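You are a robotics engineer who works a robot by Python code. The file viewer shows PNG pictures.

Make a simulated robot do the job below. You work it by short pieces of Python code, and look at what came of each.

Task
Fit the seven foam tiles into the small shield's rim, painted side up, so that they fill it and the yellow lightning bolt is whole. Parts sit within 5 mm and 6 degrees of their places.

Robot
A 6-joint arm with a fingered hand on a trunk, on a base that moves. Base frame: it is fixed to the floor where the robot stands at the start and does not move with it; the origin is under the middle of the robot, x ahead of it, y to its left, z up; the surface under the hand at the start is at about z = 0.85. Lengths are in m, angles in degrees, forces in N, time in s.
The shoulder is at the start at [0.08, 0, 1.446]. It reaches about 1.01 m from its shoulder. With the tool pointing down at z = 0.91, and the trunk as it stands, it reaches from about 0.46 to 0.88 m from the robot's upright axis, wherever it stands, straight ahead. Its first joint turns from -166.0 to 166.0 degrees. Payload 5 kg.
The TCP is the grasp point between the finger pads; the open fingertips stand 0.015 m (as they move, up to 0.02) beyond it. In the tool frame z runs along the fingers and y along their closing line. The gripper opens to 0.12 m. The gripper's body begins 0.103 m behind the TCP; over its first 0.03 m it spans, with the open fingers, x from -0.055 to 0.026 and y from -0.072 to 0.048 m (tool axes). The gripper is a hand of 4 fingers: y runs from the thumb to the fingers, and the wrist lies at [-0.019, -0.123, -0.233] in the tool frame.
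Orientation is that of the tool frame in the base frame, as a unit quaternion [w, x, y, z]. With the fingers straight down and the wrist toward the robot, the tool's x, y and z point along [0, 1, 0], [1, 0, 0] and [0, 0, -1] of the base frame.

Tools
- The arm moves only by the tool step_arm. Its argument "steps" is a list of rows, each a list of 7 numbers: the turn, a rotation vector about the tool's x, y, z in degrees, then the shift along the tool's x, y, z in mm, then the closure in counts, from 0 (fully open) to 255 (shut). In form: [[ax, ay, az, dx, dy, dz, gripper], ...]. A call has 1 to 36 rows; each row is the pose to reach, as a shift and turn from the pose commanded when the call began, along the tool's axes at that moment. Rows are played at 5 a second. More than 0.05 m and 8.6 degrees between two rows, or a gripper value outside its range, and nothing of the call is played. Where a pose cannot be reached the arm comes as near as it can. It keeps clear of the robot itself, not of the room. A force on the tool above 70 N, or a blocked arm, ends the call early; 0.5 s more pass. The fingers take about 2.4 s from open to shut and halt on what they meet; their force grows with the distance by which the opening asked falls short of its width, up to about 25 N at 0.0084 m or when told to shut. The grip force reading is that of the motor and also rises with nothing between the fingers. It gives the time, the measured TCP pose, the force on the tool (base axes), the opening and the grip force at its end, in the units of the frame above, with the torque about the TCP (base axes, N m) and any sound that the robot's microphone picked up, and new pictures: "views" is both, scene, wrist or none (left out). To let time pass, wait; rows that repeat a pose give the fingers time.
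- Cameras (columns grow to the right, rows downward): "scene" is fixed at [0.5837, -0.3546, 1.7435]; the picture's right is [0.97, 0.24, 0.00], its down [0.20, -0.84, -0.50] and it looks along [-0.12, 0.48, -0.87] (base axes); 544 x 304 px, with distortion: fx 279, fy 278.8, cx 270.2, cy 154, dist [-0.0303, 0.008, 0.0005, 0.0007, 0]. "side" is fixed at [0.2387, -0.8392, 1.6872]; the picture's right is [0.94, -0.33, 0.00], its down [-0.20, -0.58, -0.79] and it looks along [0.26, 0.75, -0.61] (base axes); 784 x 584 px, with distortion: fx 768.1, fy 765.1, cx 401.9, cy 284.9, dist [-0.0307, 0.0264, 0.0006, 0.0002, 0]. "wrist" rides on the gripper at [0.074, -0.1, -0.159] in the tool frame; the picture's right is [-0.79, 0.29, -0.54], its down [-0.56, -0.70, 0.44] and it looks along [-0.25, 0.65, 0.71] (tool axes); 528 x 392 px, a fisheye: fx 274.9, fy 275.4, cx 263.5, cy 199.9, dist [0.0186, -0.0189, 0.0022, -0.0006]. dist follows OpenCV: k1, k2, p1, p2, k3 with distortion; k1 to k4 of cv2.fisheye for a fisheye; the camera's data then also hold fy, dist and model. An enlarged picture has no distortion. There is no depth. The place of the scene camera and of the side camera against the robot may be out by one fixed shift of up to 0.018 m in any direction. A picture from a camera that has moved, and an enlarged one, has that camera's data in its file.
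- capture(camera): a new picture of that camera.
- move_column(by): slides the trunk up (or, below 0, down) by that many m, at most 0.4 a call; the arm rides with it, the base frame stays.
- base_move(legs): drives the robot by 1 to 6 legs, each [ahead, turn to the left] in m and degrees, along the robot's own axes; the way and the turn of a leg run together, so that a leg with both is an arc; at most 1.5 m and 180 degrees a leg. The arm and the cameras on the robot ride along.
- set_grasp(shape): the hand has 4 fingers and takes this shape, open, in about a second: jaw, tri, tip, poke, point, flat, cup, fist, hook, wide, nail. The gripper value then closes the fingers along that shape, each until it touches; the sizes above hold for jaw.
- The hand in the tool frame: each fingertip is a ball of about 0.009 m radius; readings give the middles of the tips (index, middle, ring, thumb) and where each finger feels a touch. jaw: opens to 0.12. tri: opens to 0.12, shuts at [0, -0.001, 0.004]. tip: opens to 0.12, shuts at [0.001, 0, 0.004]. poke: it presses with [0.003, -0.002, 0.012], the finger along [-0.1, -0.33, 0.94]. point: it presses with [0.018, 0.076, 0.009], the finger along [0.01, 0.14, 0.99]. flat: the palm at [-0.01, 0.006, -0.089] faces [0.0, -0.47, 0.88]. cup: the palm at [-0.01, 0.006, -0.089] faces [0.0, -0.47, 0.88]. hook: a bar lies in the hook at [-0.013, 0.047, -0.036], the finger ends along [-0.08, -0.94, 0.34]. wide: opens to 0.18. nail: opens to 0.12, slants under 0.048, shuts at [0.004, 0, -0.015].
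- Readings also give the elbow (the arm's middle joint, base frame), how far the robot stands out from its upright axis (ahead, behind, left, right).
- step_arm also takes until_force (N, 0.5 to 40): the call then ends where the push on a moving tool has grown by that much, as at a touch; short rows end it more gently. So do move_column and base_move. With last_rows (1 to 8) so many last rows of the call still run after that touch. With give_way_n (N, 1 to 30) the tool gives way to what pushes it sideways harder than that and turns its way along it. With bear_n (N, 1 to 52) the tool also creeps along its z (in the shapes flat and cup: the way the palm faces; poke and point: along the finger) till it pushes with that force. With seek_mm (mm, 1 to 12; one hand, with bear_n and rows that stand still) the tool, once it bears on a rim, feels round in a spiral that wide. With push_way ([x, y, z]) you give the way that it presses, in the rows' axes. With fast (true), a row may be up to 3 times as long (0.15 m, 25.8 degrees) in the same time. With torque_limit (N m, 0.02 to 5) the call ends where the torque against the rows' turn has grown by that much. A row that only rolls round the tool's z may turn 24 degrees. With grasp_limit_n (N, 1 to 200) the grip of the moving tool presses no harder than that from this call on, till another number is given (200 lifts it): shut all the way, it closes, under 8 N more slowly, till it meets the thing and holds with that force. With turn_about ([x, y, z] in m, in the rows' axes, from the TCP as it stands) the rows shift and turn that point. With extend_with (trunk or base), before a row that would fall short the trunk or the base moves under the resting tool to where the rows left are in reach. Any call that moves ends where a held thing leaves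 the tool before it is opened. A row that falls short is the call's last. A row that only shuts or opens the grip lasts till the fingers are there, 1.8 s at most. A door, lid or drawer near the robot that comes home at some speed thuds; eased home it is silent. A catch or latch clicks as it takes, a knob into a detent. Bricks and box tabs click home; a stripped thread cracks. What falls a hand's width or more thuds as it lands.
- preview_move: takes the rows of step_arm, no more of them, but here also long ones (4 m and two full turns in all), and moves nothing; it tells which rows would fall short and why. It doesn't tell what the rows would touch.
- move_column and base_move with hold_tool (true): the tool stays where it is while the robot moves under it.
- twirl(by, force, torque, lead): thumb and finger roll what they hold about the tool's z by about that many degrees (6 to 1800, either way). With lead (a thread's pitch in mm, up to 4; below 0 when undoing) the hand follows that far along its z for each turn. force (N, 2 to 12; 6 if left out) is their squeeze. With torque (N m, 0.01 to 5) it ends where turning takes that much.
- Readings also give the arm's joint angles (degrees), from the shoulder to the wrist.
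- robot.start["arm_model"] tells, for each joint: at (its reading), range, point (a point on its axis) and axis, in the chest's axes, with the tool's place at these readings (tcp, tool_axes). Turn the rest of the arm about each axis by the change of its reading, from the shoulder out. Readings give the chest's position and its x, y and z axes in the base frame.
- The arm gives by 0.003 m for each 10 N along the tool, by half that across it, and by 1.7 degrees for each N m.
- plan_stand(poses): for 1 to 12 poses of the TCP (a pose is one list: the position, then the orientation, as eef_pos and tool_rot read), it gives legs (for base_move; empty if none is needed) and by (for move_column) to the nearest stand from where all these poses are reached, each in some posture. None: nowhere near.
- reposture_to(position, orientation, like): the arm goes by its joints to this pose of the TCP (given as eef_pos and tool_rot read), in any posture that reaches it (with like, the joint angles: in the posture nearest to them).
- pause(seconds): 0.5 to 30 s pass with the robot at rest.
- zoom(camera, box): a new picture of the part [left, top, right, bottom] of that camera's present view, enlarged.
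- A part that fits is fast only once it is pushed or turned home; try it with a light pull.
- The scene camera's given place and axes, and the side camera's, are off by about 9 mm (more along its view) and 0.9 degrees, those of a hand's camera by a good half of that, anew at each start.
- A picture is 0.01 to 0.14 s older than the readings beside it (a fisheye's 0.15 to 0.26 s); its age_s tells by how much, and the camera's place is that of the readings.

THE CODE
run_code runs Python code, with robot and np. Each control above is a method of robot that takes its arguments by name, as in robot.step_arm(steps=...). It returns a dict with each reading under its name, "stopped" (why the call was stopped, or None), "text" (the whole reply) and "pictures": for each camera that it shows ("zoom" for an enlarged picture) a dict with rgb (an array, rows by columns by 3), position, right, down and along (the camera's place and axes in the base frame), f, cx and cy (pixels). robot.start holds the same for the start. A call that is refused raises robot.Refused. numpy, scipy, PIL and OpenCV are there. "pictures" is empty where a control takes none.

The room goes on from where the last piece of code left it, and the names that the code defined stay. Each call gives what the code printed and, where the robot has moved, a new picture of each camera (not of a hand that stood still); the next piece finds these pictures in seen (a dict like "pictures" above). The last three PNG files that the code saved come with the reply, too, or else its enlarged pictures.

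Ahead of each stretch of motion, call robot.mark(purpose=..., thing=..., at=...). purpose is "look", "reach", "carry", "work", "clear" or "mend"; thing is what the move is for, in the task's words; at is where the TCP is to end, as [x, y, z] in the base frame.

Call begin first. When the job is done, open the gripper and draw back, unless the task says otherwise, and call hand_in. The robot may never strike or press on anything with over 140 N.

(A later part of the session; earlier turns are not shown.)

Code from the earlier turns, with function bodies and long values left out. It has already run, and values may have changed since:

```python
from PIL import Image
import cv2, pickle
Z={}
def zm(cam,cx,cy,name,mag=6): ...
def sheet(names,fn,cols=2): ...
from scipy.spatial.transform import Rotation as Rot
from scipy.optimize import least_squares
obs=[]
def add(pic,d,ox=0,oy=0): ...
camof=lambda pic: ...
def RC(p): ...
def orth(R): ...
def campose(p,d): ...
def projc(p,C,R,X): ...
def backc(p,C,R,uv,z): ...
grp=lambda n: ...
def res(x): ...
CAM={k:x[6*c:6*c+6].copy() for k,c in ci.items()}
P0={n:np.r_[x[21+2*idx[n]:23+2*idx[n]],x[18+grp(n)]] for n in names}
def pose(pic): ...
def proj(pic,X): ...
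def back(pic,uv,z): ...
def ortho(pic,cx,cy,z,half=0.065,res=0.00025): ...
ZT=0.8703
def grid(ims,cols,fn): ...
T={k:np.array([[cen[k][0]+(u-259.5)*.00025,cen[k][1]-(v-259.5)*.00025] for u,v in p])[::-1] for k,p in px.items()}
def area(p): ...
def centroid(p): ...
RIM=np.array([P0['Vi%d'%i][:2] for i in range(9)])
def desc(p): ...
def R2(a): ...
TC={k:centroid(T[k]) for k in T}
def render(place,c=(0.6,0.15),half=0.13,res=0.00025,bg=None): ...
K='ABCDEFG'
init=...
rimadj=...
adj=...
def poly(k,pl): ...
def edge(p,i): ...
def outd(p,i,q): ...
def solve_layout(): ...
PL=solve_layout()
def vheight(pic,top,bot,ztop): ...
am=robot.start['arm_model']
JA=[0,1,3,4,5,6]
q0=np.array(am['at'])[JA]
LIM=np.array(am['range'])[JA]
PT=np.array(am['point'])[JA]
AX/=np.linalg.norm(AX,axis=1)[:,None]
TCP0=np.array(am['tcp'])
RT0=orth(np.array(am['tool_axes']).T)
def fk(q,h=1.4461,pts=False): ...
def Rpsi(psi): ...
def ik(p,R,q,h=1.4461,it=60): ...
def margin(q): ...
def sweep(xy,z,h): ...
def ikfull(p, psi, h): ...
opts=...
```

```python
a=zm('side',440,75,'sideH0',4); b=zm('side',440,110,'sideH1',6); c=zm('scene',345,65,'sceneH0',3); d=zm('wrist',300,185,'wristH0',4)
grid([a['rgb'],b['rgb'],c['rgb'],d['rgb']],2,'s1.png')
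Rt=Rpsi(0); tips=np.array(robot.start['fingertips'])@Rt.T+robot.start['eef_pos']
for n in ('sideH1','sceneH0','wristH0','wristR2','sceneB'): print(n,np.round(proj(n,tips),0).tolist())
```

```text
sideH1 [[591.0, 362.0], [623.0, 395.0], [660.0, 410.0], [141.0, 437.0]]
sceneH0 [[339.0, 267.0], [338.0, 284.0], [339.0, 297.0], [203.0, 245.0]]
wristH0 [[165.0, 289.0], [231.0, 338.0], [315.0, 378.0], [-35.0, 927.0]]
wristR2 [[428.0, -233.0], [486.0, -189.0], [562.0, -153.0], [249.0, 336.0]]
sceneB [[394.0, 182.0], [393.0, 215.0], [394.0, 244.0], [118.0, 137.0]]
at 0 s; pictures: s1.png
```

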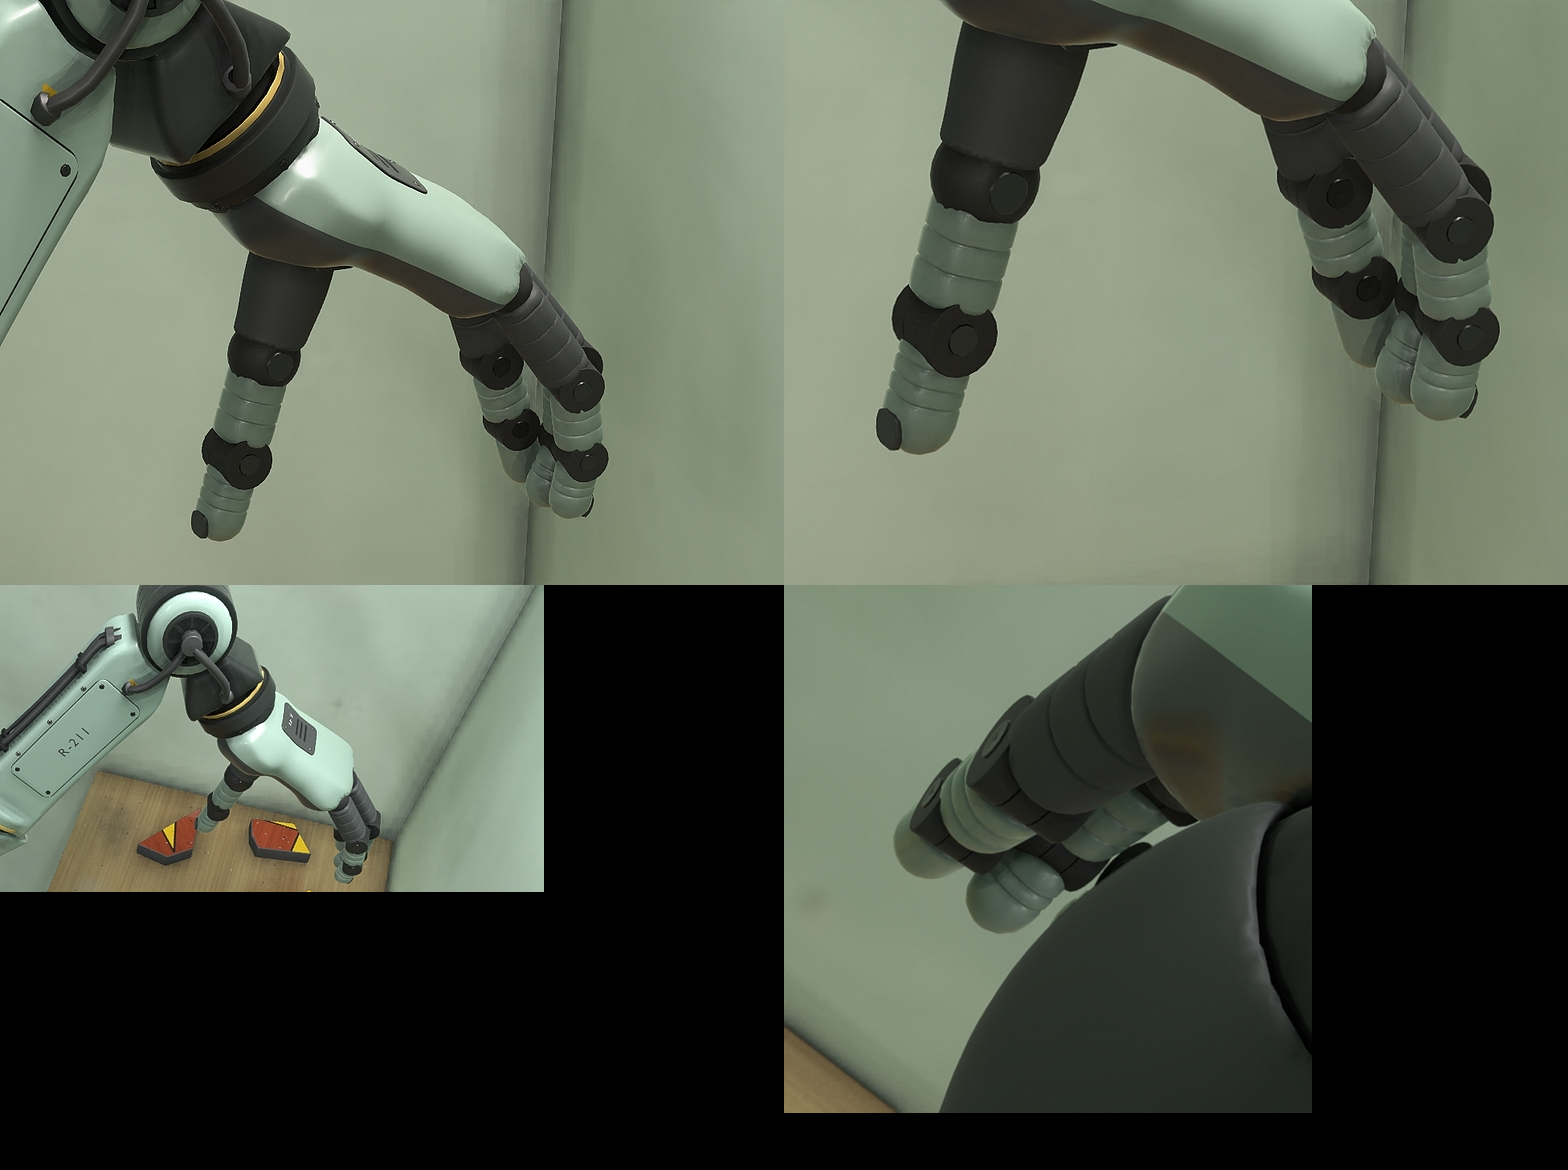

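```python
from scipy.interpolate import CubicSpline, PchipInterpolator
LOG=[]; last=dict(robot.start)
def q2R(q): return Rot.from_quat([q[1],q[2],q[3],q[0]]).as_matrix()
def cur(): return np.array(last['eef_pos'],float),q2R(last['tool_rot'])
def psi_of(R): return np.degrees(np.arctan2(R[1,1],R[0,1]))
def note(r,show=True):
    global last
    last=dict(last); last.update({k:v for k,v in r.items() if k!='pictures'}); LOG.append(last)
    if show:
        p,R=cur()
        print('t',last['clock'],'p',p,'psi %.2f'%psi_of(R),'zax',np.round(R[:,2],4),'F',last['wrist_force'],'open',last['opening'],'ff',last['finger_force'],'stop',r.get('stopped'),'h',last['chest position'][2])
        print('   tips',last['fingertips'],'q',last['joint angles'])
        ex=[l for l in r['text'].split('\n') if l.split(':')[0] not in robot.start]
        if ex: print('   ',ex)
    return r
STATE={}  # picture name -> readings when taken
for n in Z: STATE[n]=last
def zm(cam,cx,cy,name,mag=6):
    W,H={'side':(784,584),'scene':(544,304),'wrist':(528,392)}[cam]
    w,h=W/mag,H/mag
    if cam=='wrist': w=h=H/mag
    cx=min(max(cx,w/2),W-w/2); cy=min(max(cy,h/2),H-h/2)
    box=[int(round(cx-w/2)),int(round(cy-h/2)),int(round(cx+w/2)),int(round(cy+h/2))]
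    p=robot.zoom(camera=cam,box=box)['pictures']['zoom']; Z[name]=p; STATE[name]=last
    return p
zm('scene',335,100,'sceneH1',5); zm('wrist',222,340,'wristH1',4); zm('wrist',288,183,'wristH2',5)
robot.mark(purpose='reach',thing='foam tile with the tip of the bolt',at=[0.58,0.438,0.872])
note(robot.set_grasp(shape='tip'))
note(robot.move_column(by=-0.056))
a=zm('side',440,130,'sideH3',5); c=zm('scene',345,95,'sceneH3',4); d=zm('wrist',260,260,'wristH3',1.6)
grid([a['rgb'],d['rgb'],c['rgb']],2,'s1.png')
grid([Z[n]['rgb'] for n in ('wristH1','wristH2','sceneH1')],3,'s2.png')
```

```text
t 0.9 p [0.6764 0.2284 1.1207] psi -0.00 zax [ 0.0014  0.0014 -1.    ] F [-0.3, 0.2, 0.2] open 0.1162 ff 0.0 stop None h 1.4461
   tips [[0.0006, 0.0636, 0.0049], [-0.012, -0.0049, -0.0491], [-0.0329, -0.0084, -0.0631], [0.0001, -0.0701, 0.0021]] q [-23.8, 34.0, 0.0, 103.4, -14.4, -102.4, 16.3]
t 2.2 p [0.6782 0.2296 1.0653] psi -0.00 zax [ 0.0014  0.0014 -1.    ] F [-0.2, 0.3, 1.0] open 0.1162 ff 0.0 stop None h 1.389
   tips [[0.0006, 0.0636, 0.0049], [-0.0109, -0.0035, -0.0548], [-0.0329, -0.0081, -0.0651], [0.0001, -0.0701, 0.0021]] q [-23.8, 34.0, 0.0, 103.4, -14.4, -102.4, 16.3]
at 2 s; pictures: scene, wrist, side, s1.png, s2.png
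```

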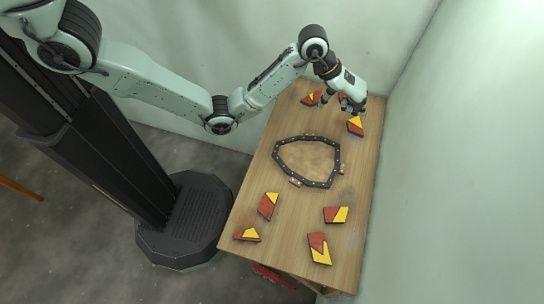

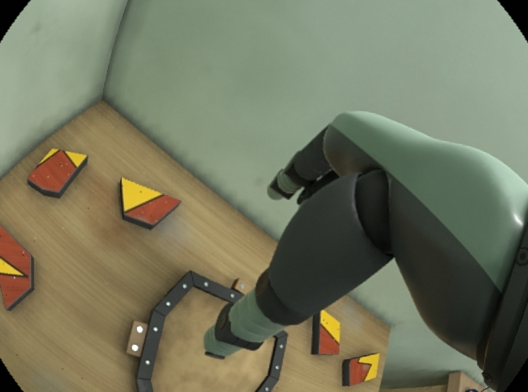

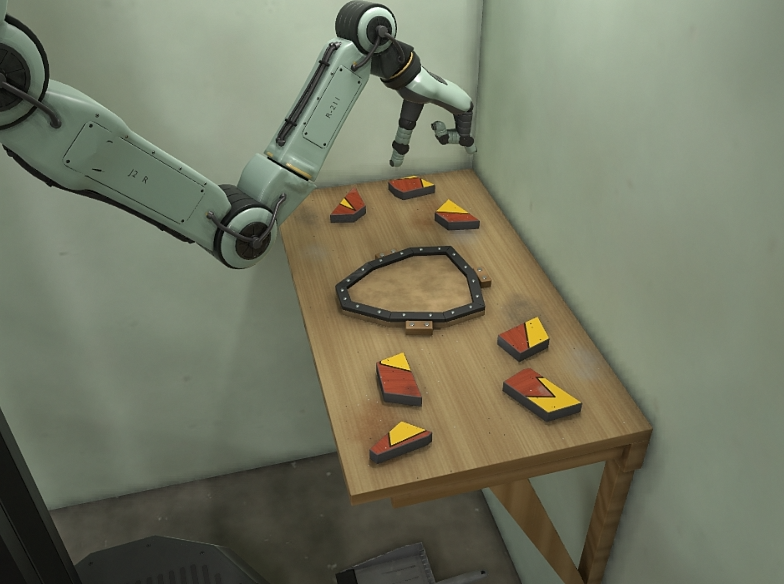

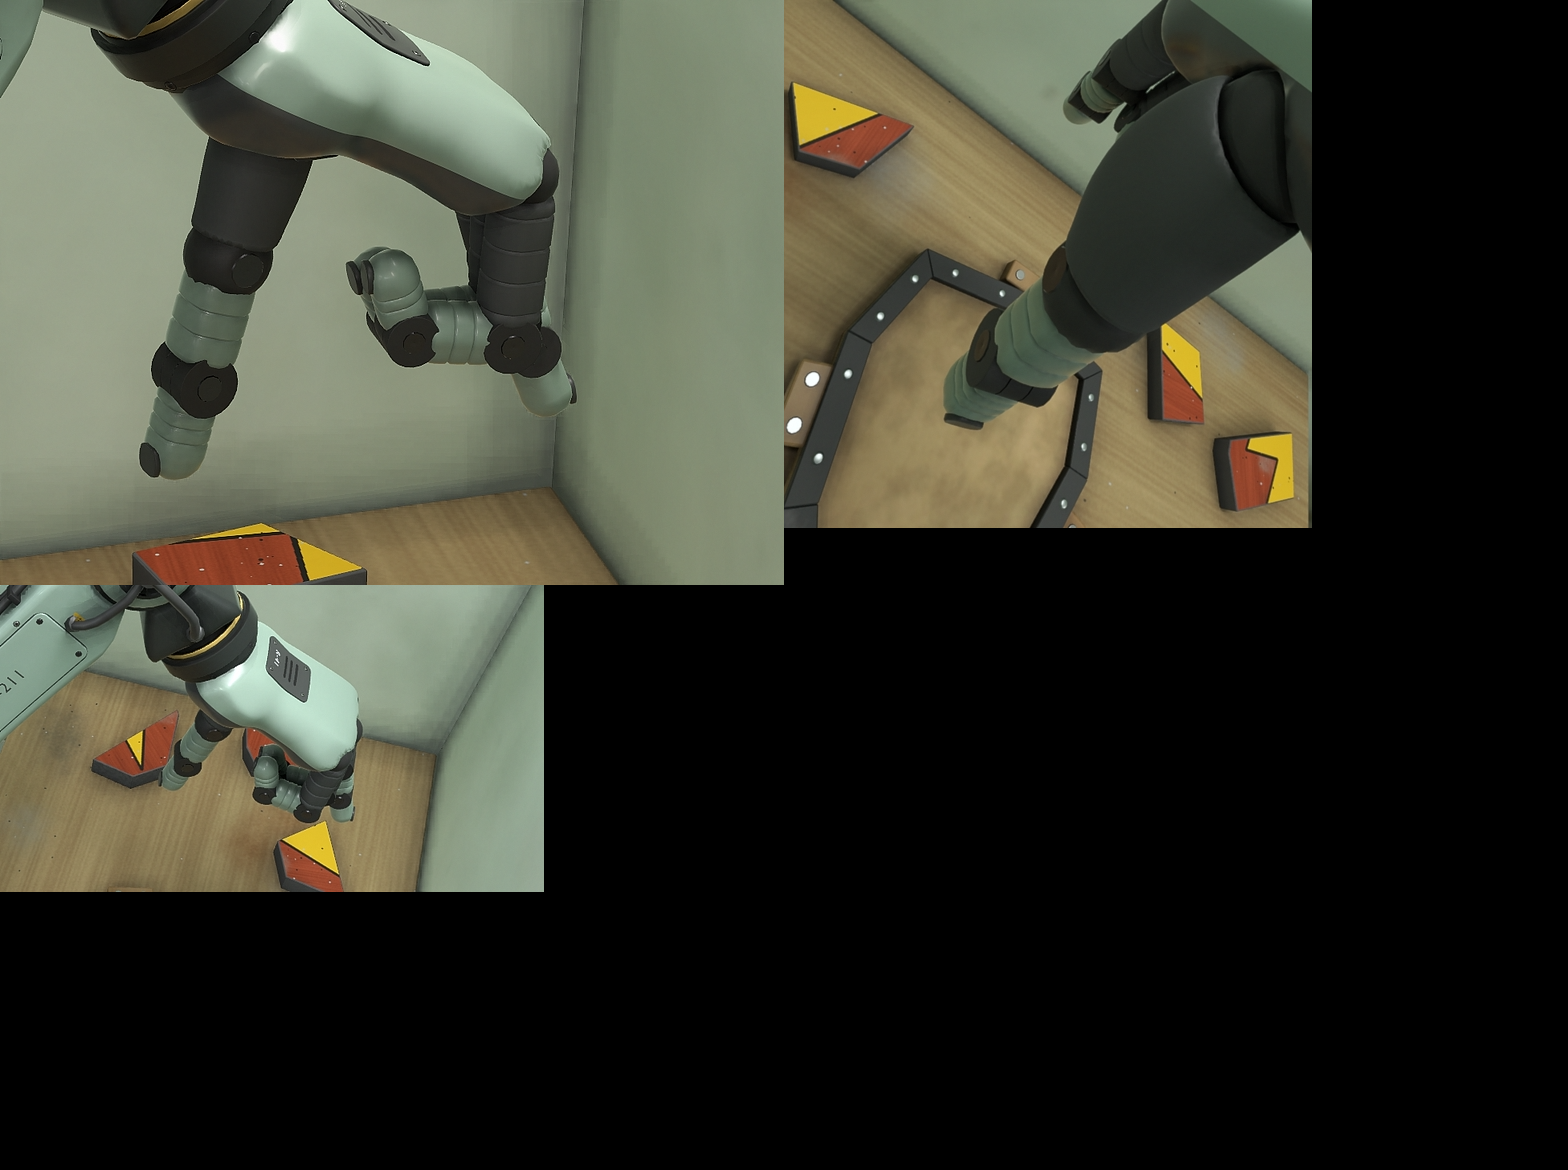

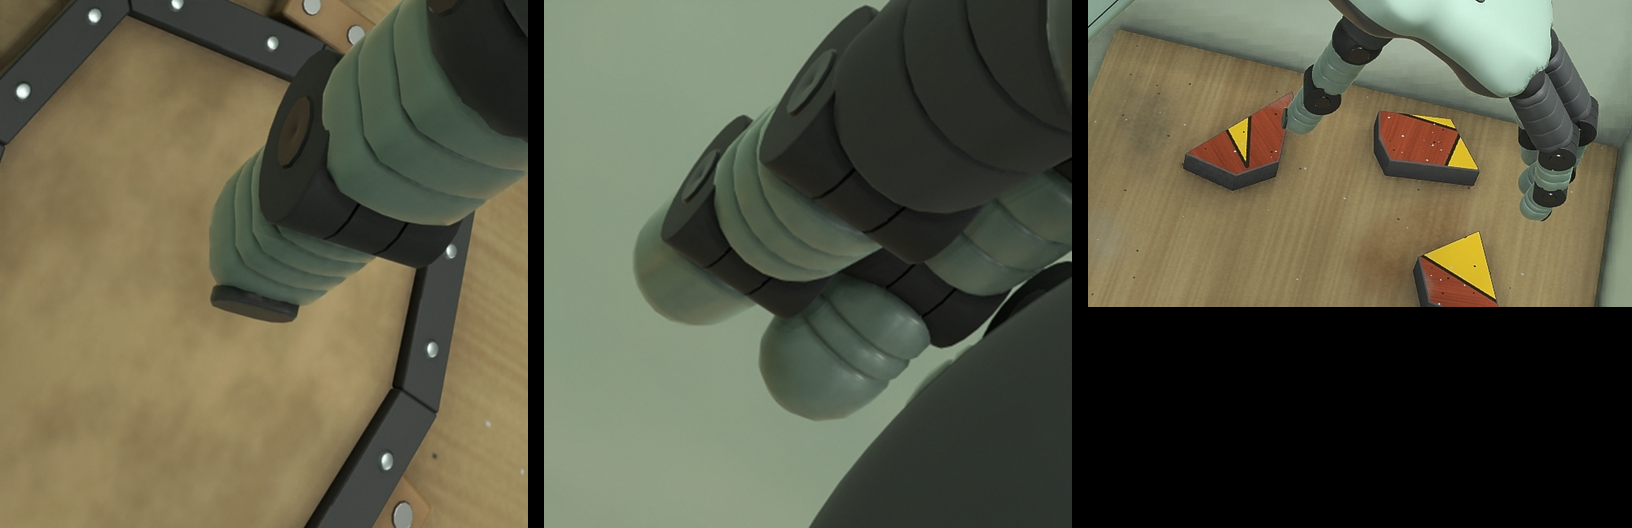

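```python
for l in LOG: print(l['chest position'],l['robot x, y, heading'],l['elbow'],l['tool_rot'])
for n in ('wristA','wristH3'):
    l=STATE[n]; R=q2R(l['tool_rot']); print(n,R.T@(Z[n]['position']-l['eef_pos']),np.round(R.T@RC(Z[n]),4).T.tolist())
for i,(c,m) in enumerate([((58,172),4),((150,202),4),((50,270),4),((165,320),3.5),((235,330),3.5),((340,345),4),((280,190),5),((222,335),5)]): zm('wrist',*c,'wrist1_%d'%i,m)
zm('scene',345,110,'sceneH4',6); zm('side',432,145,'sideH4',6)
CMD=[np.array([0.677,0.2285,1.1210-0.056]),Rpsi(0)]   # my own book of the commanded pose
def make_rows(way,g,vmax=0.035,wmax=8.0,ease=True,nmin=2):
    """way: list of (pos, R) after the commanded pose; g: count or function of progress."""
    p0,R0=CMD
    Ps=np.array([p0]+[w[0] for w in way]); Rs=[R0]+[w[1] for w in way]
    # yaw unwrapped via optional third entry, tilt separately
    ps=[CMDPSI[0]]+[w[2] for w in way]
    tl=np.array([Rot.from_matrix(Rr@Rpsi(a).T).as_rotvec() for Rr,a in zip(Rs,ps)])
    V=np.c_[Ps,ps,tl]
    d=np.maximum(np.linalg.norm(np.diff(Ps,axis=0),axis=1)/vmax,np.abs(np.diff(ps))/wmax)+1e-3
    s=np.r_[0,np.cumsum(d)]
    f=PchipInterpolator(s,V) if len(way)>1 else (lambda t:V[0]+np.outer(t/s[-1],V[1]-V[0]))
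    ss=np.linspace(0,s[-1],600); W=f(ss)
    ds=np.maximum(np.linalg.norm(np.diff(W[:,:3],axis=0),axis=1)/vmax,np.degrees(np.linalg.norm(np.c_[np.radians(np.diff(W[:,3])),np.diff(W[:,4:],axis=0)],axis=1))/wmax)+1e-9
    L=np.r_[0,np.cumsum(ds)]
    n=max(nmin,int(np.ceil(L[-1]+(1.5 if ease else 0))))
    w=np.ones(n)
    if ease and n>=4: w[0]=0.55; w[-1]=0.3; w[-2]=0.65
    u=np.cumsum(w)/w.sum()
    W=f(np.interp(u*L[-1],L,ss)); rows=[]
    for ui,v in zip(u,W):
        R=Rot.from_rotvec(v[4:]).as_matrix()@Rpsi(v[3])
        rv=np.degrees(Rot.from_matrix(R0.T@R).as_rotvec())
        rows.append([*np.round(rv,3),*np.round(R0.T@(v[:3]-p0)*1000,2),int(round(g(ui) if callable(g) else g))])
    return [[float(a) for a in r[:6]]+[r[6]] for r in rows],W
CMDPSI=[0.0]
def WP(x,y,z,psi,tilt=None):
    R=Rpsi(psi) if tilt is None else Rot.from_rotvec(tilt).as_matrix()@Rpsi(psi)
    return (np.array([x,y,z],float),R,psi)
def go(way,g,preview=False,extra=0,vmax=0.035,wmax=8.0,nmin=2,ease=True,**kw):
    rows,W=make_rows(way,g,vmax,wmax,ease,nmin)
    rows+= [rows[-1]]*extra
    if preview:
        print(len(rows),'rows;',robot.preview_move(steps=rows)['text']); return rows
    r=note(robot.step_arm(steps=rows,**kw))
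    if r.get('stopped'):
        p,R=cur(); CMD[0]=p; CMD[1]=R; CMDPSI[0]=psi_of(R)
    else:
        CMD[0]=way[-1][0].copy(); CMD[1]=way[-1][1].copy(); CMDPSI[0]=way[-1][2]
    print('   read-cmd mm',np.round((cur()[0]-CMD[0])*1000,1),'deg',np.round(np.degrees(Rot.from_matrix(cur()[1]@CMD[1].T).as_rotvec()),2))
    return r
cnt=lambda w:int(round(255*(1-w/0.1165)))
def chord(k,c,psi):
    p=T[k]; d=np.array([np.cos(np.radians(psi)),np.sin(np.radians(psi))]); out=[]
    for i in range(len(p)):
        a,b=edge(p,i); M=np.c_[d,a-b]
        if abs(np.linalg.det(M))<1e-9: continue
        s,t=np.linalg.solve(M,a-c)
        if 0<=t<=1:
            L=np.linalg.norm(b-a); n=np.array([(b-a)[1],-(b-a)[0]])/L
            out.append((round(s*1000,1),'edge',i,'from ends',round(t*L*1000,1),round((1-t)*L*1000,1),'ang',round(np.degrees(np.arccos(abs(n@d))),1)))
    return sorted(out)
print(chord('A',TC['A'],130))
rows=go([WP(0.62,0.36,1.0,70),WP(0.579,0.436,0.915,130)],lambda u:cnt(0.1165-0.04*u),preview=True)
```

```text
[0.0003, 0.0012, 1.4461] [-0.0034, -0.0032, -0.1] [0.3155, 0.1053, 1.1275] [0.0, 0.707, 0.707, 0.001]
[0.0001, 0.0007, 1.389] [-0.0034, -0.0032, -0.1] [0.3178, 0.1052, 1.0727] [0.0, 0.707, 0.707, 0.001]
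wristA [ 0.07412747 -0.10027253 -0.1608373 ] [[-0.7884, 0.2896, -0.5426], [-0.5611, -0.6999, 0.4418], [-0.2518, 0.6528, 0.7144]]
wristH3 [ 0.07362662 -0.10177338 -0.16024013] [[-0.7891, 0.2879, -0.5425], [-0.5597, -0.7008, 0.4422], [-0.2529, 0.6526, 0.7143]]
[(np.float64(-29.9), 'edge', 0, 'from ends', np.float64(29.8), np.float64(9.4), 'ang', np.float64(5.4)), (np.float64(20.1), 'edge', 3, 'from ends', np.float64(59.8), np.float64(55.6), 'ang', np.float64(9.5))]
18 rows; every row is in reach
fingertips at the last pose, as now bent (base frame): [[0.537, 0.485, 0.91], [0.591, 0.441, 0.97], [0.61, 0.451, 0.98], [0.624, 0.383, 0.913]]
at 2 s; pictures: scene, wrist, side, 050_zoom.png, 051_zoom.png, 052_zoom.png
```

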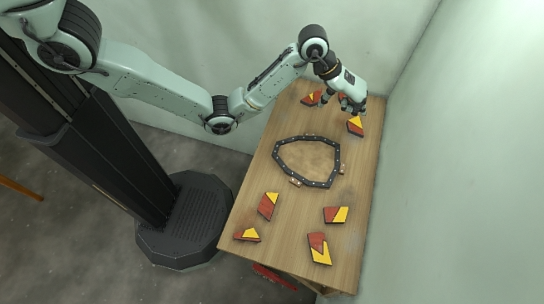

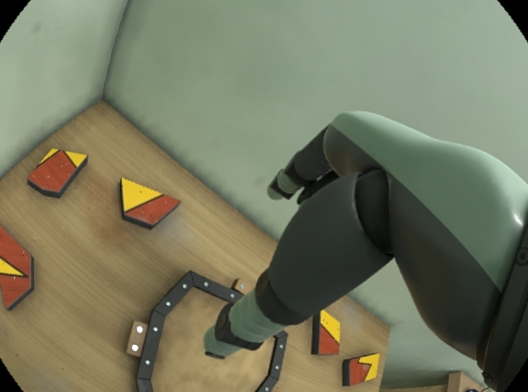

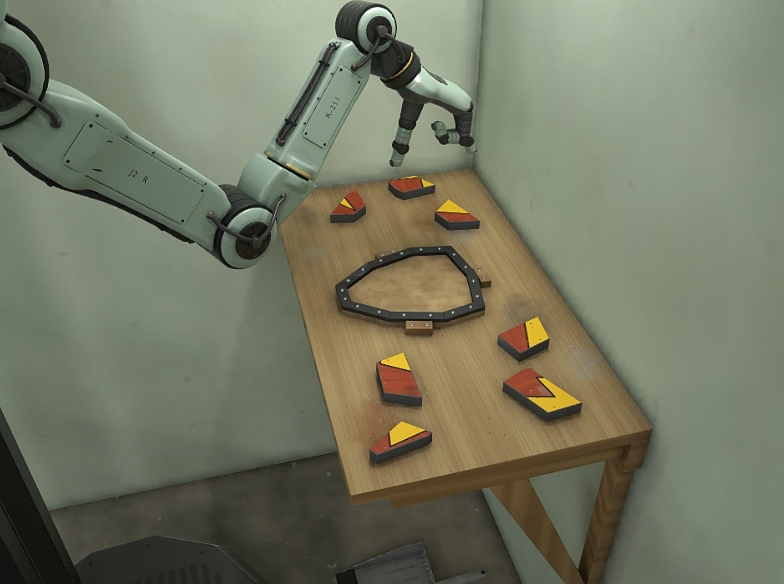

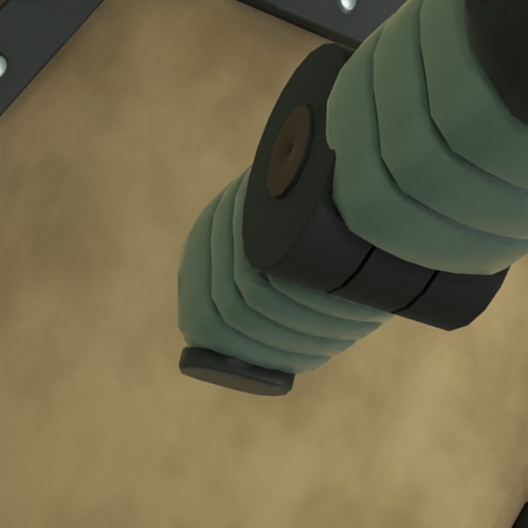

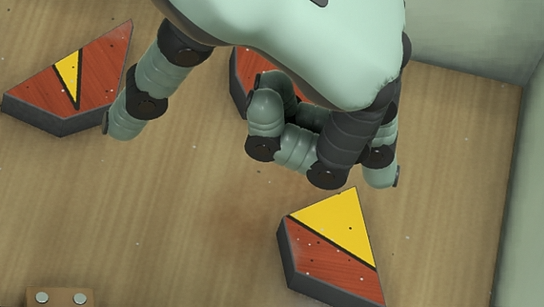

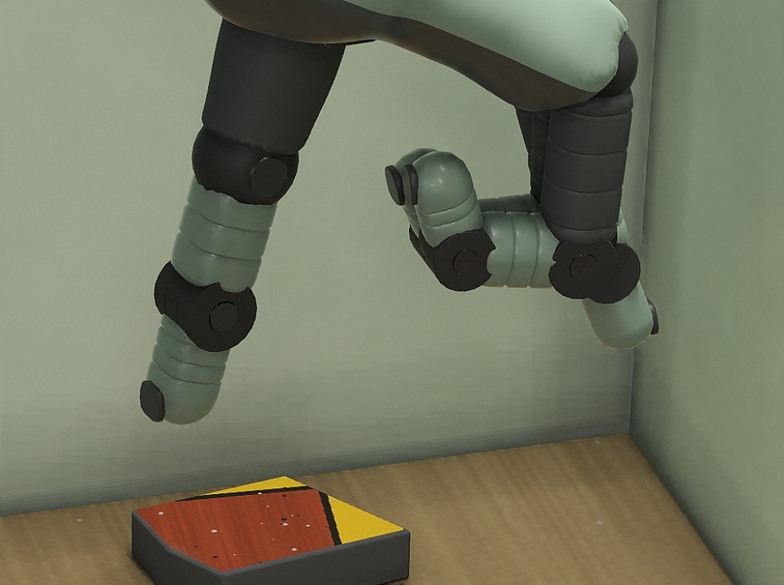

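```python
dv=lambda a:np.array([np.cos(np.radians(a)),np.sin(np.radians(a))])
gA=TC['A']-0.0049*dv(130)+0.003*dv(220); print(gA,chord('A',gA,130))
robot.mark(purpose='reach',thing='foam tile with the tip of the bolt',at=[gA[0],gA[1],0.872])
go([WP(0.62,0.36,1.0,70),WP(gA[0],gA[1],0.912,130)],lambda u:cnt(0.1165-0.042*min(1,u*1.3)))
```

```text
[0.58048693 0.43212401] [(np.float64(-24.7), 'edge', 0, 'from ends', np.float64(26.8), np.float64(12.4), 'ang', np.float64(5.4)), (np.float64(24.5), 'edge', 3, 'from ends', np.float64(62.9), np.float64(52.5), 'ang', np.float64(9.5))]
t 6.0 p [0.5803 0.4312 0.9122] psi 129.88 zax [-0.0012 -0.0026 -1.    ] F [0.7, 0.0, 0.7] open 0.079 ff 0.1 stop None h 1.389
   tips [[-0.0004, 0.047, 0.005], [-0.0124, -0.0043, -0.0562], [-0.0325, -0.0077, -0.0663], [0.0003, -0.049, 0.0031]] q [-30.5, 53.0, 0.0, 38.4, 36.6, -96.8, -96.6]
    ["joints allow a turn about the tool's z of: [200.0, -10.0]"]
   read-cmd mm [-0.2 -0.9  0.2] deg [-0.15  0.07 -0.12]
at 6 s; pictures: scene, wrist, side
```

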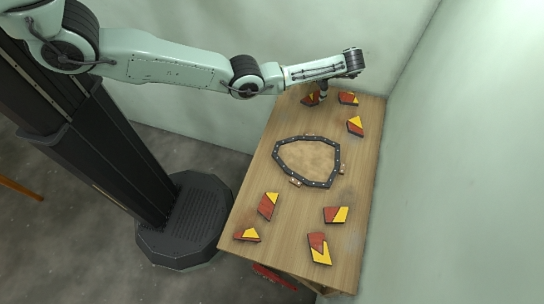

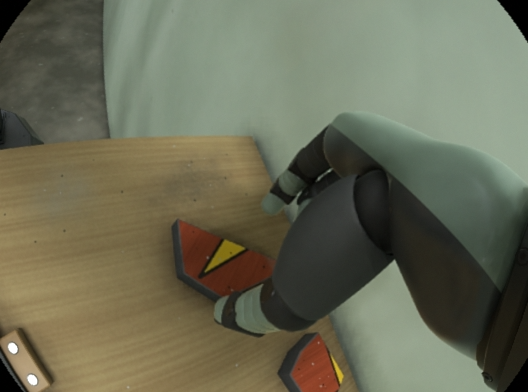

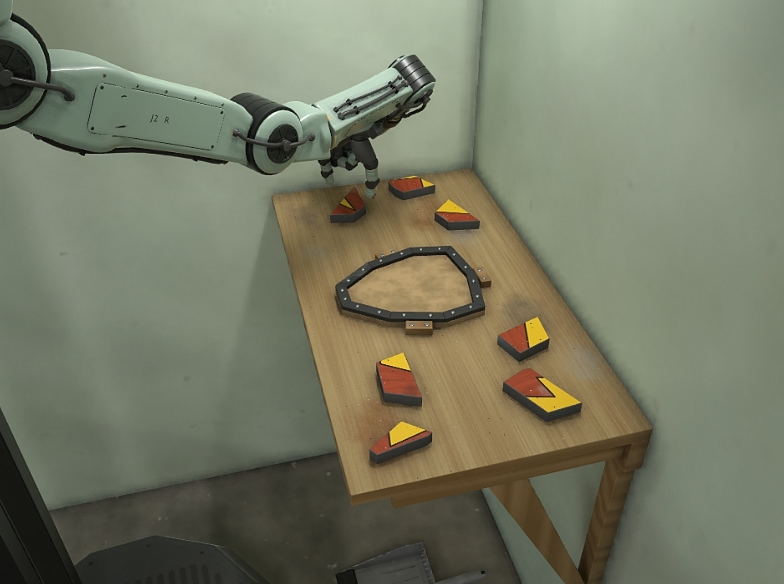

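```python
BOOK={}  # picture -> commanded pose
for n in Z:
    BOOK[n]=(np.array([0.677,0.2285,1.121]),Rpsi(0)) if STATE[n]['clock']<1 else (np.array([0.677,0.2285,1.065]),Rpsi(0))
_zm=zm
def zm(cam,cx,cy,name,mag=6):
    p=_zm(cam,cx,cy,name,mag); BOOK[name]=(CMD[0].copy(),CMD[1].copy()); return p
for i,(c,m) in enumerate([((225,262),3),((275,205),5),((232,312),5),((310,360),4),((40,350),4),((190,185),4),((80,215),3.5),((130,320),3)]): zm('wrist',*c,'wrist2_%d'%i,m)
zm('side',352,190,'sideH5',6); zm('scene',318,92,'sceneH5',6)
grid([Z['wrist2_%d'%i]['rgb'] for i in range(6)],3,'s1.png')
grid([Z['sideH5']['rgb'],Z['sceneH5']['rgb']],2,'s2.png')
```

```text
at 6 s; pictures: s1.png, s2.png
```

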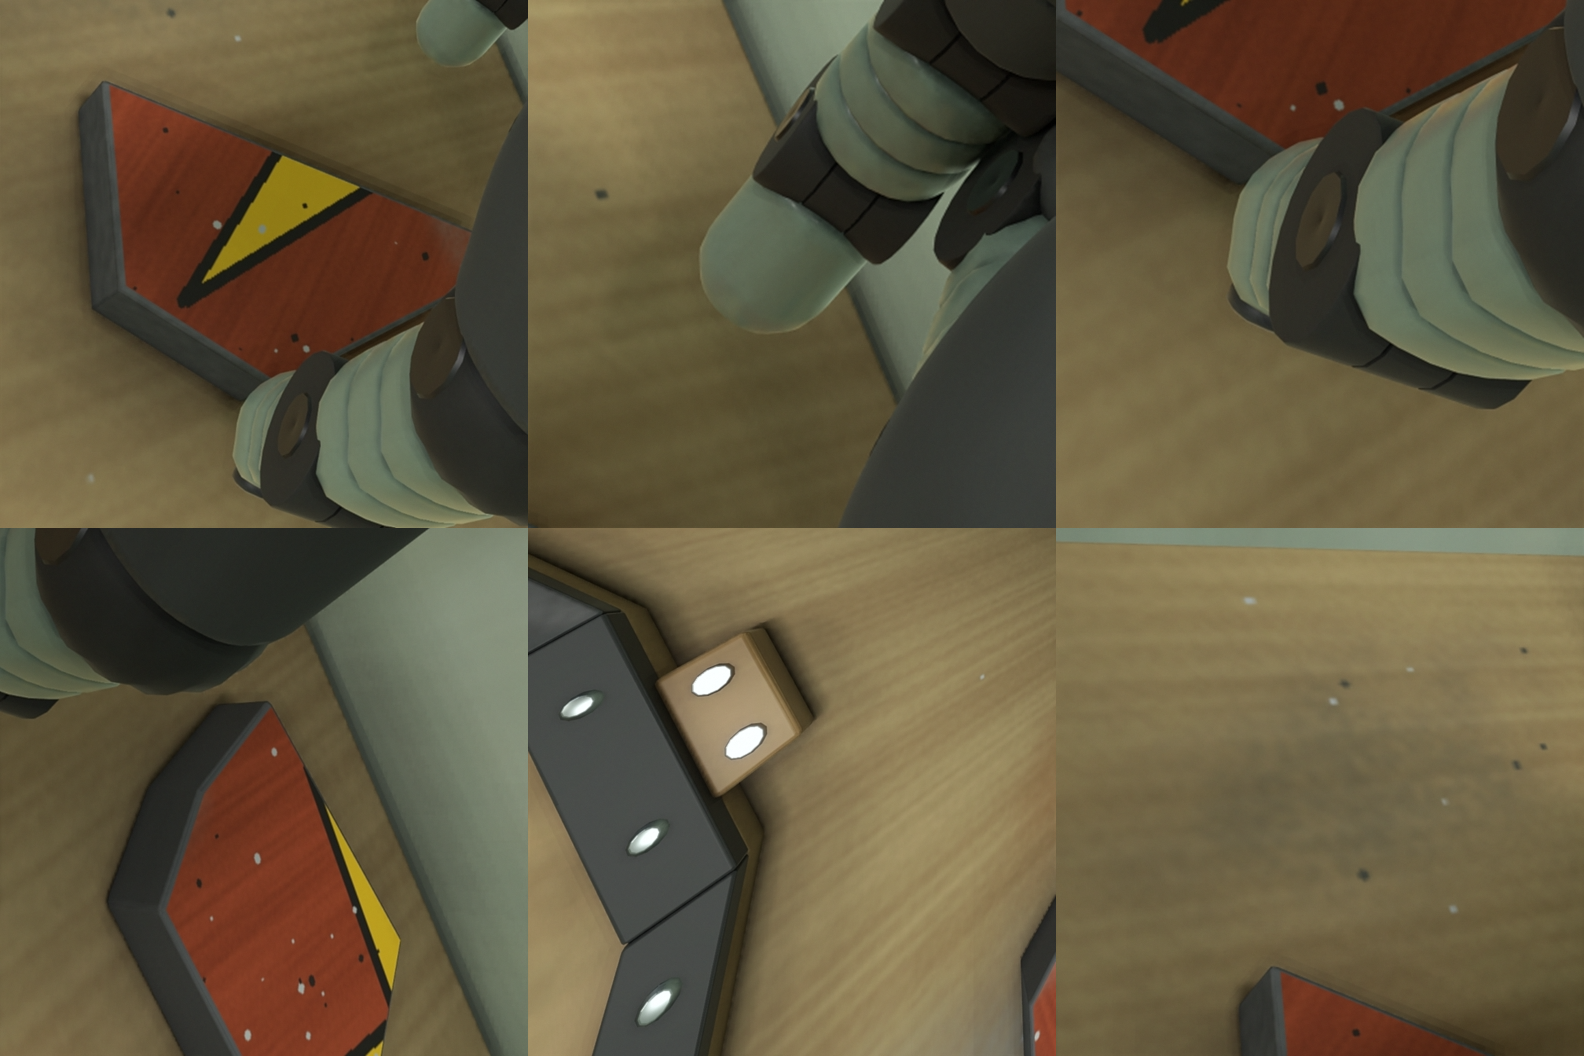

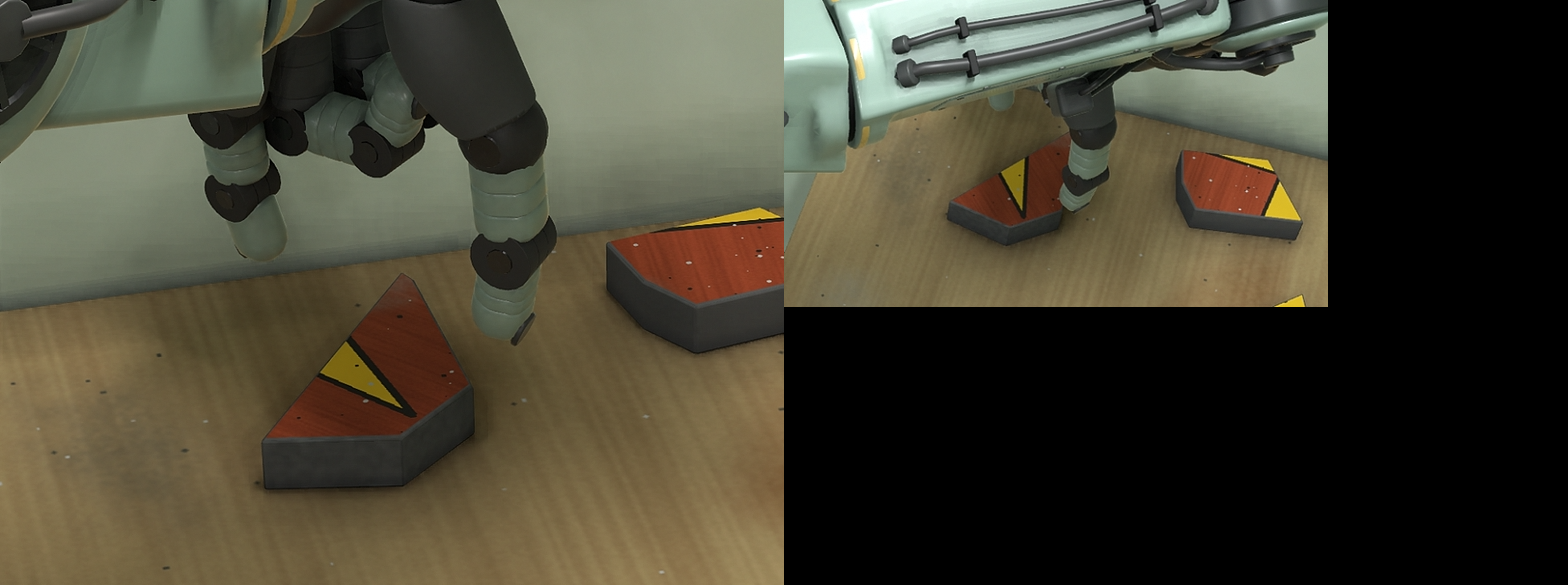

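```python
WPOS=np.array([0.074,-0.1005,-0.1598]); WROT=orth(np.array([[-0.7888,0.2888,-0.5425],[-0.5604,-0.7003,0.442],[-0.2523,0.6527,0.7143]]).T)
FIX={c:(np.array(robot.start['pictures'][c]['position']),orth(RC(robot.start['pictures'][c]))) for c in ('side','scene')}
skey=lambda pic:0.0 if STATE[pic]['clock']<1 else STATE[pic]['clock']
def tool0(pic):
    l=STATE[pic]; pb,Rb=BOOK[pic]; pr,Rr=np.array(l['eef_pos']),q2R(l['tool_rot'])
    return 0.5*(pb+pr),Rot.from_rotvec(0.5*Rot.from_matrix(Rr@Rb.T).as_rotvec()).as_matrix()@Rb
_T0={}
DT={}
def toolpose(pic,DT_=None):
    k=skey(pic)
    if k not in _T0: _T0[k]=tool0(pic)
    p,R=_T0[k]; d=(DT if DT_ is None else DT_).get(k,np.zeros(6))
    return p+d[:3],Rot.from_rotvec(d[3:]).as_matrix()@R
def pose(pic,CAM_=None,DT_=None):
    c=camof(pic); d=(CAM if CAM_ is None else CAM_)[c]
    p0,R0=(WPOS,WROT) if c=='wrist' else FIX[c]
    C=p0+R0@d[:3]; R=R0@Rot.from_rotvec(d[3:]).as_matrix()
    if c=='wrist':
        p,Rt=toolpose(pic,DT_); return p+Rt@C,Rt@R
    return C,R
OBS=[(n,pic,u,v,1.5) for n,pic,u,v in obs if not (n=='D1' and pic=='sceneD')]
def add2(pic,d,ox=0,oy=0,s=1.5):
    for n,(u,v) in d.items(): OBS.append((n,pic,u-ox,v-oy,s))
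add2('wrist2_0',{'Aa1':(165,130),'Aa2':(217,224),'Aa3':(305,205),'Aa4':(425,256),'Aa5':(295,337),'Aa6':(306,349)})
add2('sideH5',{'Aa1':(298,418),'Aa2':(366,401),'Aa3':(357,365),'Aa4':(400,317),'Aa5':(444,375),'Aa6':(451,371)})
add2('wrist2_4',{'K1a':(712,679),'K1b':(745,741)},528,528)
add2('wrist2_3',{'B0':(269,702),'B1':(401,939),'B3':(160,908)},0,528,3)
TIPS=[('sideH5',0,260,234),('sideH5',3,501,311),('wrist2_1',0,240,264),('wrist2_0',0,453,29),('sideH4',3,183,391),('sideH4',0,622,318),('sideH1',3,136,421),('wristH2',0,153,261),('sceneH4',3,123,124),('sceneH4',0,381,171),('sceneH5',3,291,197),('sceneH5',0,217,99)]
ZG=np.array([0.8703,0.8709,0.868,0.850]); OFF=np.zeros((4,3)); PTS={n:P0[n][:2].copy() for n in P0}
grp=lambda n:0 if n[0] in 'ABCDEFG' else 1 if n[0]=='V' else 2 if n[0]=='K' else 3
from scipy.sparse import lil_matrix
def bundle(verbose=True,thr=3):
    global ZG,OFF
    nm=sorted({o[0] for o in OBS}); ix={n:i for i,n in enumerate(nm)}
    for n,pic,u,v,s in OBS:
        if n not in PTS: PTS[n]=back(pic,(u,v),ZG[grp(n)])[0,:2]
    ks=sorted({skey(o[1]) for o in OBS if camof(o[1])=='wrist'}|{skey(t[0]) for t in TIPS})
    cams=['side','scene','wrist']
    x0=np.r_[np.concatenate([CAM[c] for c in cams]),ZG,OFF[0],OFF[3],np.concatenate([DT.get(k,np.zeros(6)) for k in ks])]; nb=len(x0)
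    x0=np.r_[x0,np.concatenate([PTS[n] for n in nm])]
    pics=sorted({o[1] for o in OBS}); sel={p:np.array([i for i,o in enumerate(OBS) if o[1]==p]) for p in pics}
    oi=np.array([ix[o[0]] for o in OBS]); og=np.array([grp(o[0]) for o in OBS]); uv=np.array([o[2:4] for o in OBS],float); sg=np.array([o[4] for o in OBS])
    def un(x): return {c:x[6*i:6*i+6] for i,c in enumerate(cams)},x[18:22],{0:x[22:25],3:x[25:28]},{k:x[28+6*i:34+6*i] for i,k in enumerate(ks)},x[nb:].reshape(-1,2)
    def f(x):
        C_,zg,off,D_,XY=un(x); X=np.c_[XY[oi],zg[og]]; r=np.zeros_like(uv); cache={}
        def ps(p):
            k=(camof(p),skey(p) if camof(p)=='wrist' else 0)
            if k not in cache: cache[k]=pose(p,C_,D_)
            return cache[k]
        for p in pics: r[sel[p]]=projc(Z[p],*ps(p),X[sel[p]])-uv[sel[p]]
        out=[(r/sg[:,None]).ravel()]
        for p,i,u,v in TIPS:
            pt,Rt=toolpose(p,D_); Xw=pt+Rt@(np.array(STATE[p]['fingertips'][i])+off[i]); C,R=ps(p)
            out.append((projc(Z[p],C,R,Xw)[0]-(u,v))*((Xw-C)@R[:,2])/Z[p]['f']/0.0008)
        for c,(st,sr) in zip(cams,[(0.012,0.01),(0.012,0.01),(0.005,0.007)]): out+= [C_[c][:3]/st,C_[c][3:]/sr]
        out+=[off[0]/[.001,.001,.003],off[3]/[.001,.001,.003]]
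        for k in ks: out+=[D_[k][:3]/0.0005,D_[k][3:]/0.002]
        return np.concatenate(out)
    m=len(f(x0)); S=lil_matrix((m,len(x0)),dtype=int); S[:,:nb]=1
    for j,i in enumerate(oi): S[2*j:2*j+2,nb+2*i:nb+2*i+2]=1
    from scipy.optimize._numdiff import approx_derivative,group_columns
    gcol=group_columns(S); x=x0.copy()
    for it in range(8):
        r=f(x); J=approx_derivative(f,x,method='2-point',abs_step=1e-6,f0=r,sparsity=(S,gcol)).toarray()
        w=np.ones(m); n2=2*(len(OBS)+len(TIPS)); w[:n2]=1/np.sqrt(1+(r[:n2]/1.5)**2) if it>1 else 1/np.sqrt(1+(r[:n2]/10)**2)
        H=(J*w[:,None]).T@J; x-=np.linalg.solve(H+1e-3*np.eye(len(x)),(J*w[:,None]).T@r)
    C_,zg,off,D_,XY=un(x); r=f(x); sd=np.sqrt(np.diag(np.linalg.inv(H)))
    CAM.update({c:v.copy() for c,v in C_.items()}); ZG=zg.copy(); OFF[0]=off[0]; OFF[3]=off[3]; DT.update({k:v.copy() for k,v in D_.items()})
    for n in nm: PTS[n]=XY[ix[n]].copy()
    ro=r[:2*len(OBS)].reshape(-1,2)
    if verbose:
        u=np.array([1000]*3+[57.3]*3); np.set_printoptions(suppress=True,linewidth=160)
        for c in cams: print(c,np.round(CAM[c]*u,2))
        print('z',np.round(ZG,4),'sd',np.round(sd[18:22]*1000,2),'off',np.round(OFF[[0,3]]*1000,1).tolist(),'n',len(OBS),'med',np.median(np.hypot(*ro.T)))
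        for k in ks: print(' dT',k,np.round(DT[k]*u,2))
        print('tips mm',np.round(r[2*len(OBS):n2].reshape(-1,2)*.8,1).tolist())
    return np.hypot(*ro.T)
e=bundle()
print([(OBS[i][:2],round(e[i],1)) for i in np.where(e>2.5)[0]])
print({n:np.round((PTS[n]-P0[n][:2])*1000,1).tolist() for n in ('A3','B1','C1','D1','G1','Vi0','Vi4')})
```

```text
Traceback (most recent call last):
  File "code15", line 79, in <module>
    e=bundle()
  File "code15", line 68, in bundle
    C_,zg,off,D_,XY=un(x); r=f(x); sd=np.sqrt(np.diag(np.linalg.inv(H)))
                                                      ~~~~~~~~~~~~~^^^
numpy.linalg.LinAlgError: Singular matrix
at 6 s; pictures: none, as the robot has not moved
```

```python
_inv=np.linalg.inv
def patch(pic,X,half=0.006,res=0.0002):
    n=int(round(2*half/res))+1; u=(np.arange(n)-(n-1)/2)*res
    XX,YY=np.meshgrid(X[0]+u,X[1]-u); W=np.c_[XX.ravel(),YY.ravel(),np.full(n*n,X[2])]
    C,R=pose(pic)
    if (np.array(X)-C)@R[:,2]<0.02: return None
    uv=projc(Z[pic],C,R,W).astype(np.float32); h,w=Z[pic]['rgb'].shape[:2]
    if uv.min()<1 or uv[:,0].max()>w-2 or uv[:,1].max()>h-2: return None
    return cv2.remap(Z[pic]['rgb'],uv[:,0].reshape(n,n),uv[:,1].reshape(n,n),cv2.INTER_CUBIC).astype(np.float32)
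# seed: two table specks by hand so that the table height is tied in
add2('sideH5',{'t1':(185,450),'t2':(159,355),'t3':(205,421),'t4':(67,457),'t5':(54,452),'t6':(103,392)})
add2('wrist2_5',{'t1':(1363,875),'t2':(1516,765),'t3':(1453,909),'t4':(1333,701),'t5':(1345,684)},1056,528)
OBS=[o for o in OBS if not (o[0] in('t2','t6'))]
e=bundle()
print([(OBS[i][:2],round(e[i],1)) for i in np.where(e>2.5)[0]])
print({n:np.round((PTS[n]-P0[n][:2])*1000,1).tolist() for n in ('A3','B1','C1','D1','G1','Vi0','Vi4')})
```

```text
side [-3.87  7.23  0.22 -0.08  0.31  0.03]
scene [ -2.25   7.96 -14.81  -0.04   0.2   -0.16]
wrist [ 4.53  4.18  1.19 -0.54  0.33 -0.33]
z [0.8689 0.8691 0.8663 0.85  ] sd [2.13 2.12 2.11 2.18] off [[0.4, 0.8, -0.9], [0.4, -0.1, 1.0]] n 161 med 0.5331664578519505
 dT 0.0 [-0.05 -0.   -0.4  -0.01  0.04  0.4 ]
 dT 2.2 [ 0.16  0.05  0.2   0.   -0.01  0.01]
 dT 6.0 [-0.1  -0.02  0.2   0.02 -0.01 -0.42]
tips mm [[0.7, -0.5], [0.7, -0.1], [-0.6, -0.7], [-0.5, -0.6], [-0.1, 0.3], [0.0, 0.2], [0.1, 0.3], [-0.4, 0.6], [0.4, -0.4], [-0.6, 0.3], [-0.2, -0.4], [0.6, -1.2]]
[(('Vi7', 'sceneR2'), np.float64(2.7)), (('Vi8', 'sceneR2'), np.float64(3.1)), (('K1a', 'wrist2_4'), np.float64(3.2)), (('K1b', 'wrist2_4'), np.float64(2.8)), (('B1', 'wrist2_3'), np.float64(3.5))]
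{'A3': [-1.0, -7.1], 'B1': [-1.1, -7.0], 'C1': [-1.2, -7.6], 'D1': [-1.8, -7.5], 'G1': [-2.4, -8.0], 'Vi0': [-1.4, -7.5], 'Vi4': [-1.3, -7.3]}
at 6 s; pictures: none, as the robot has not moved
```

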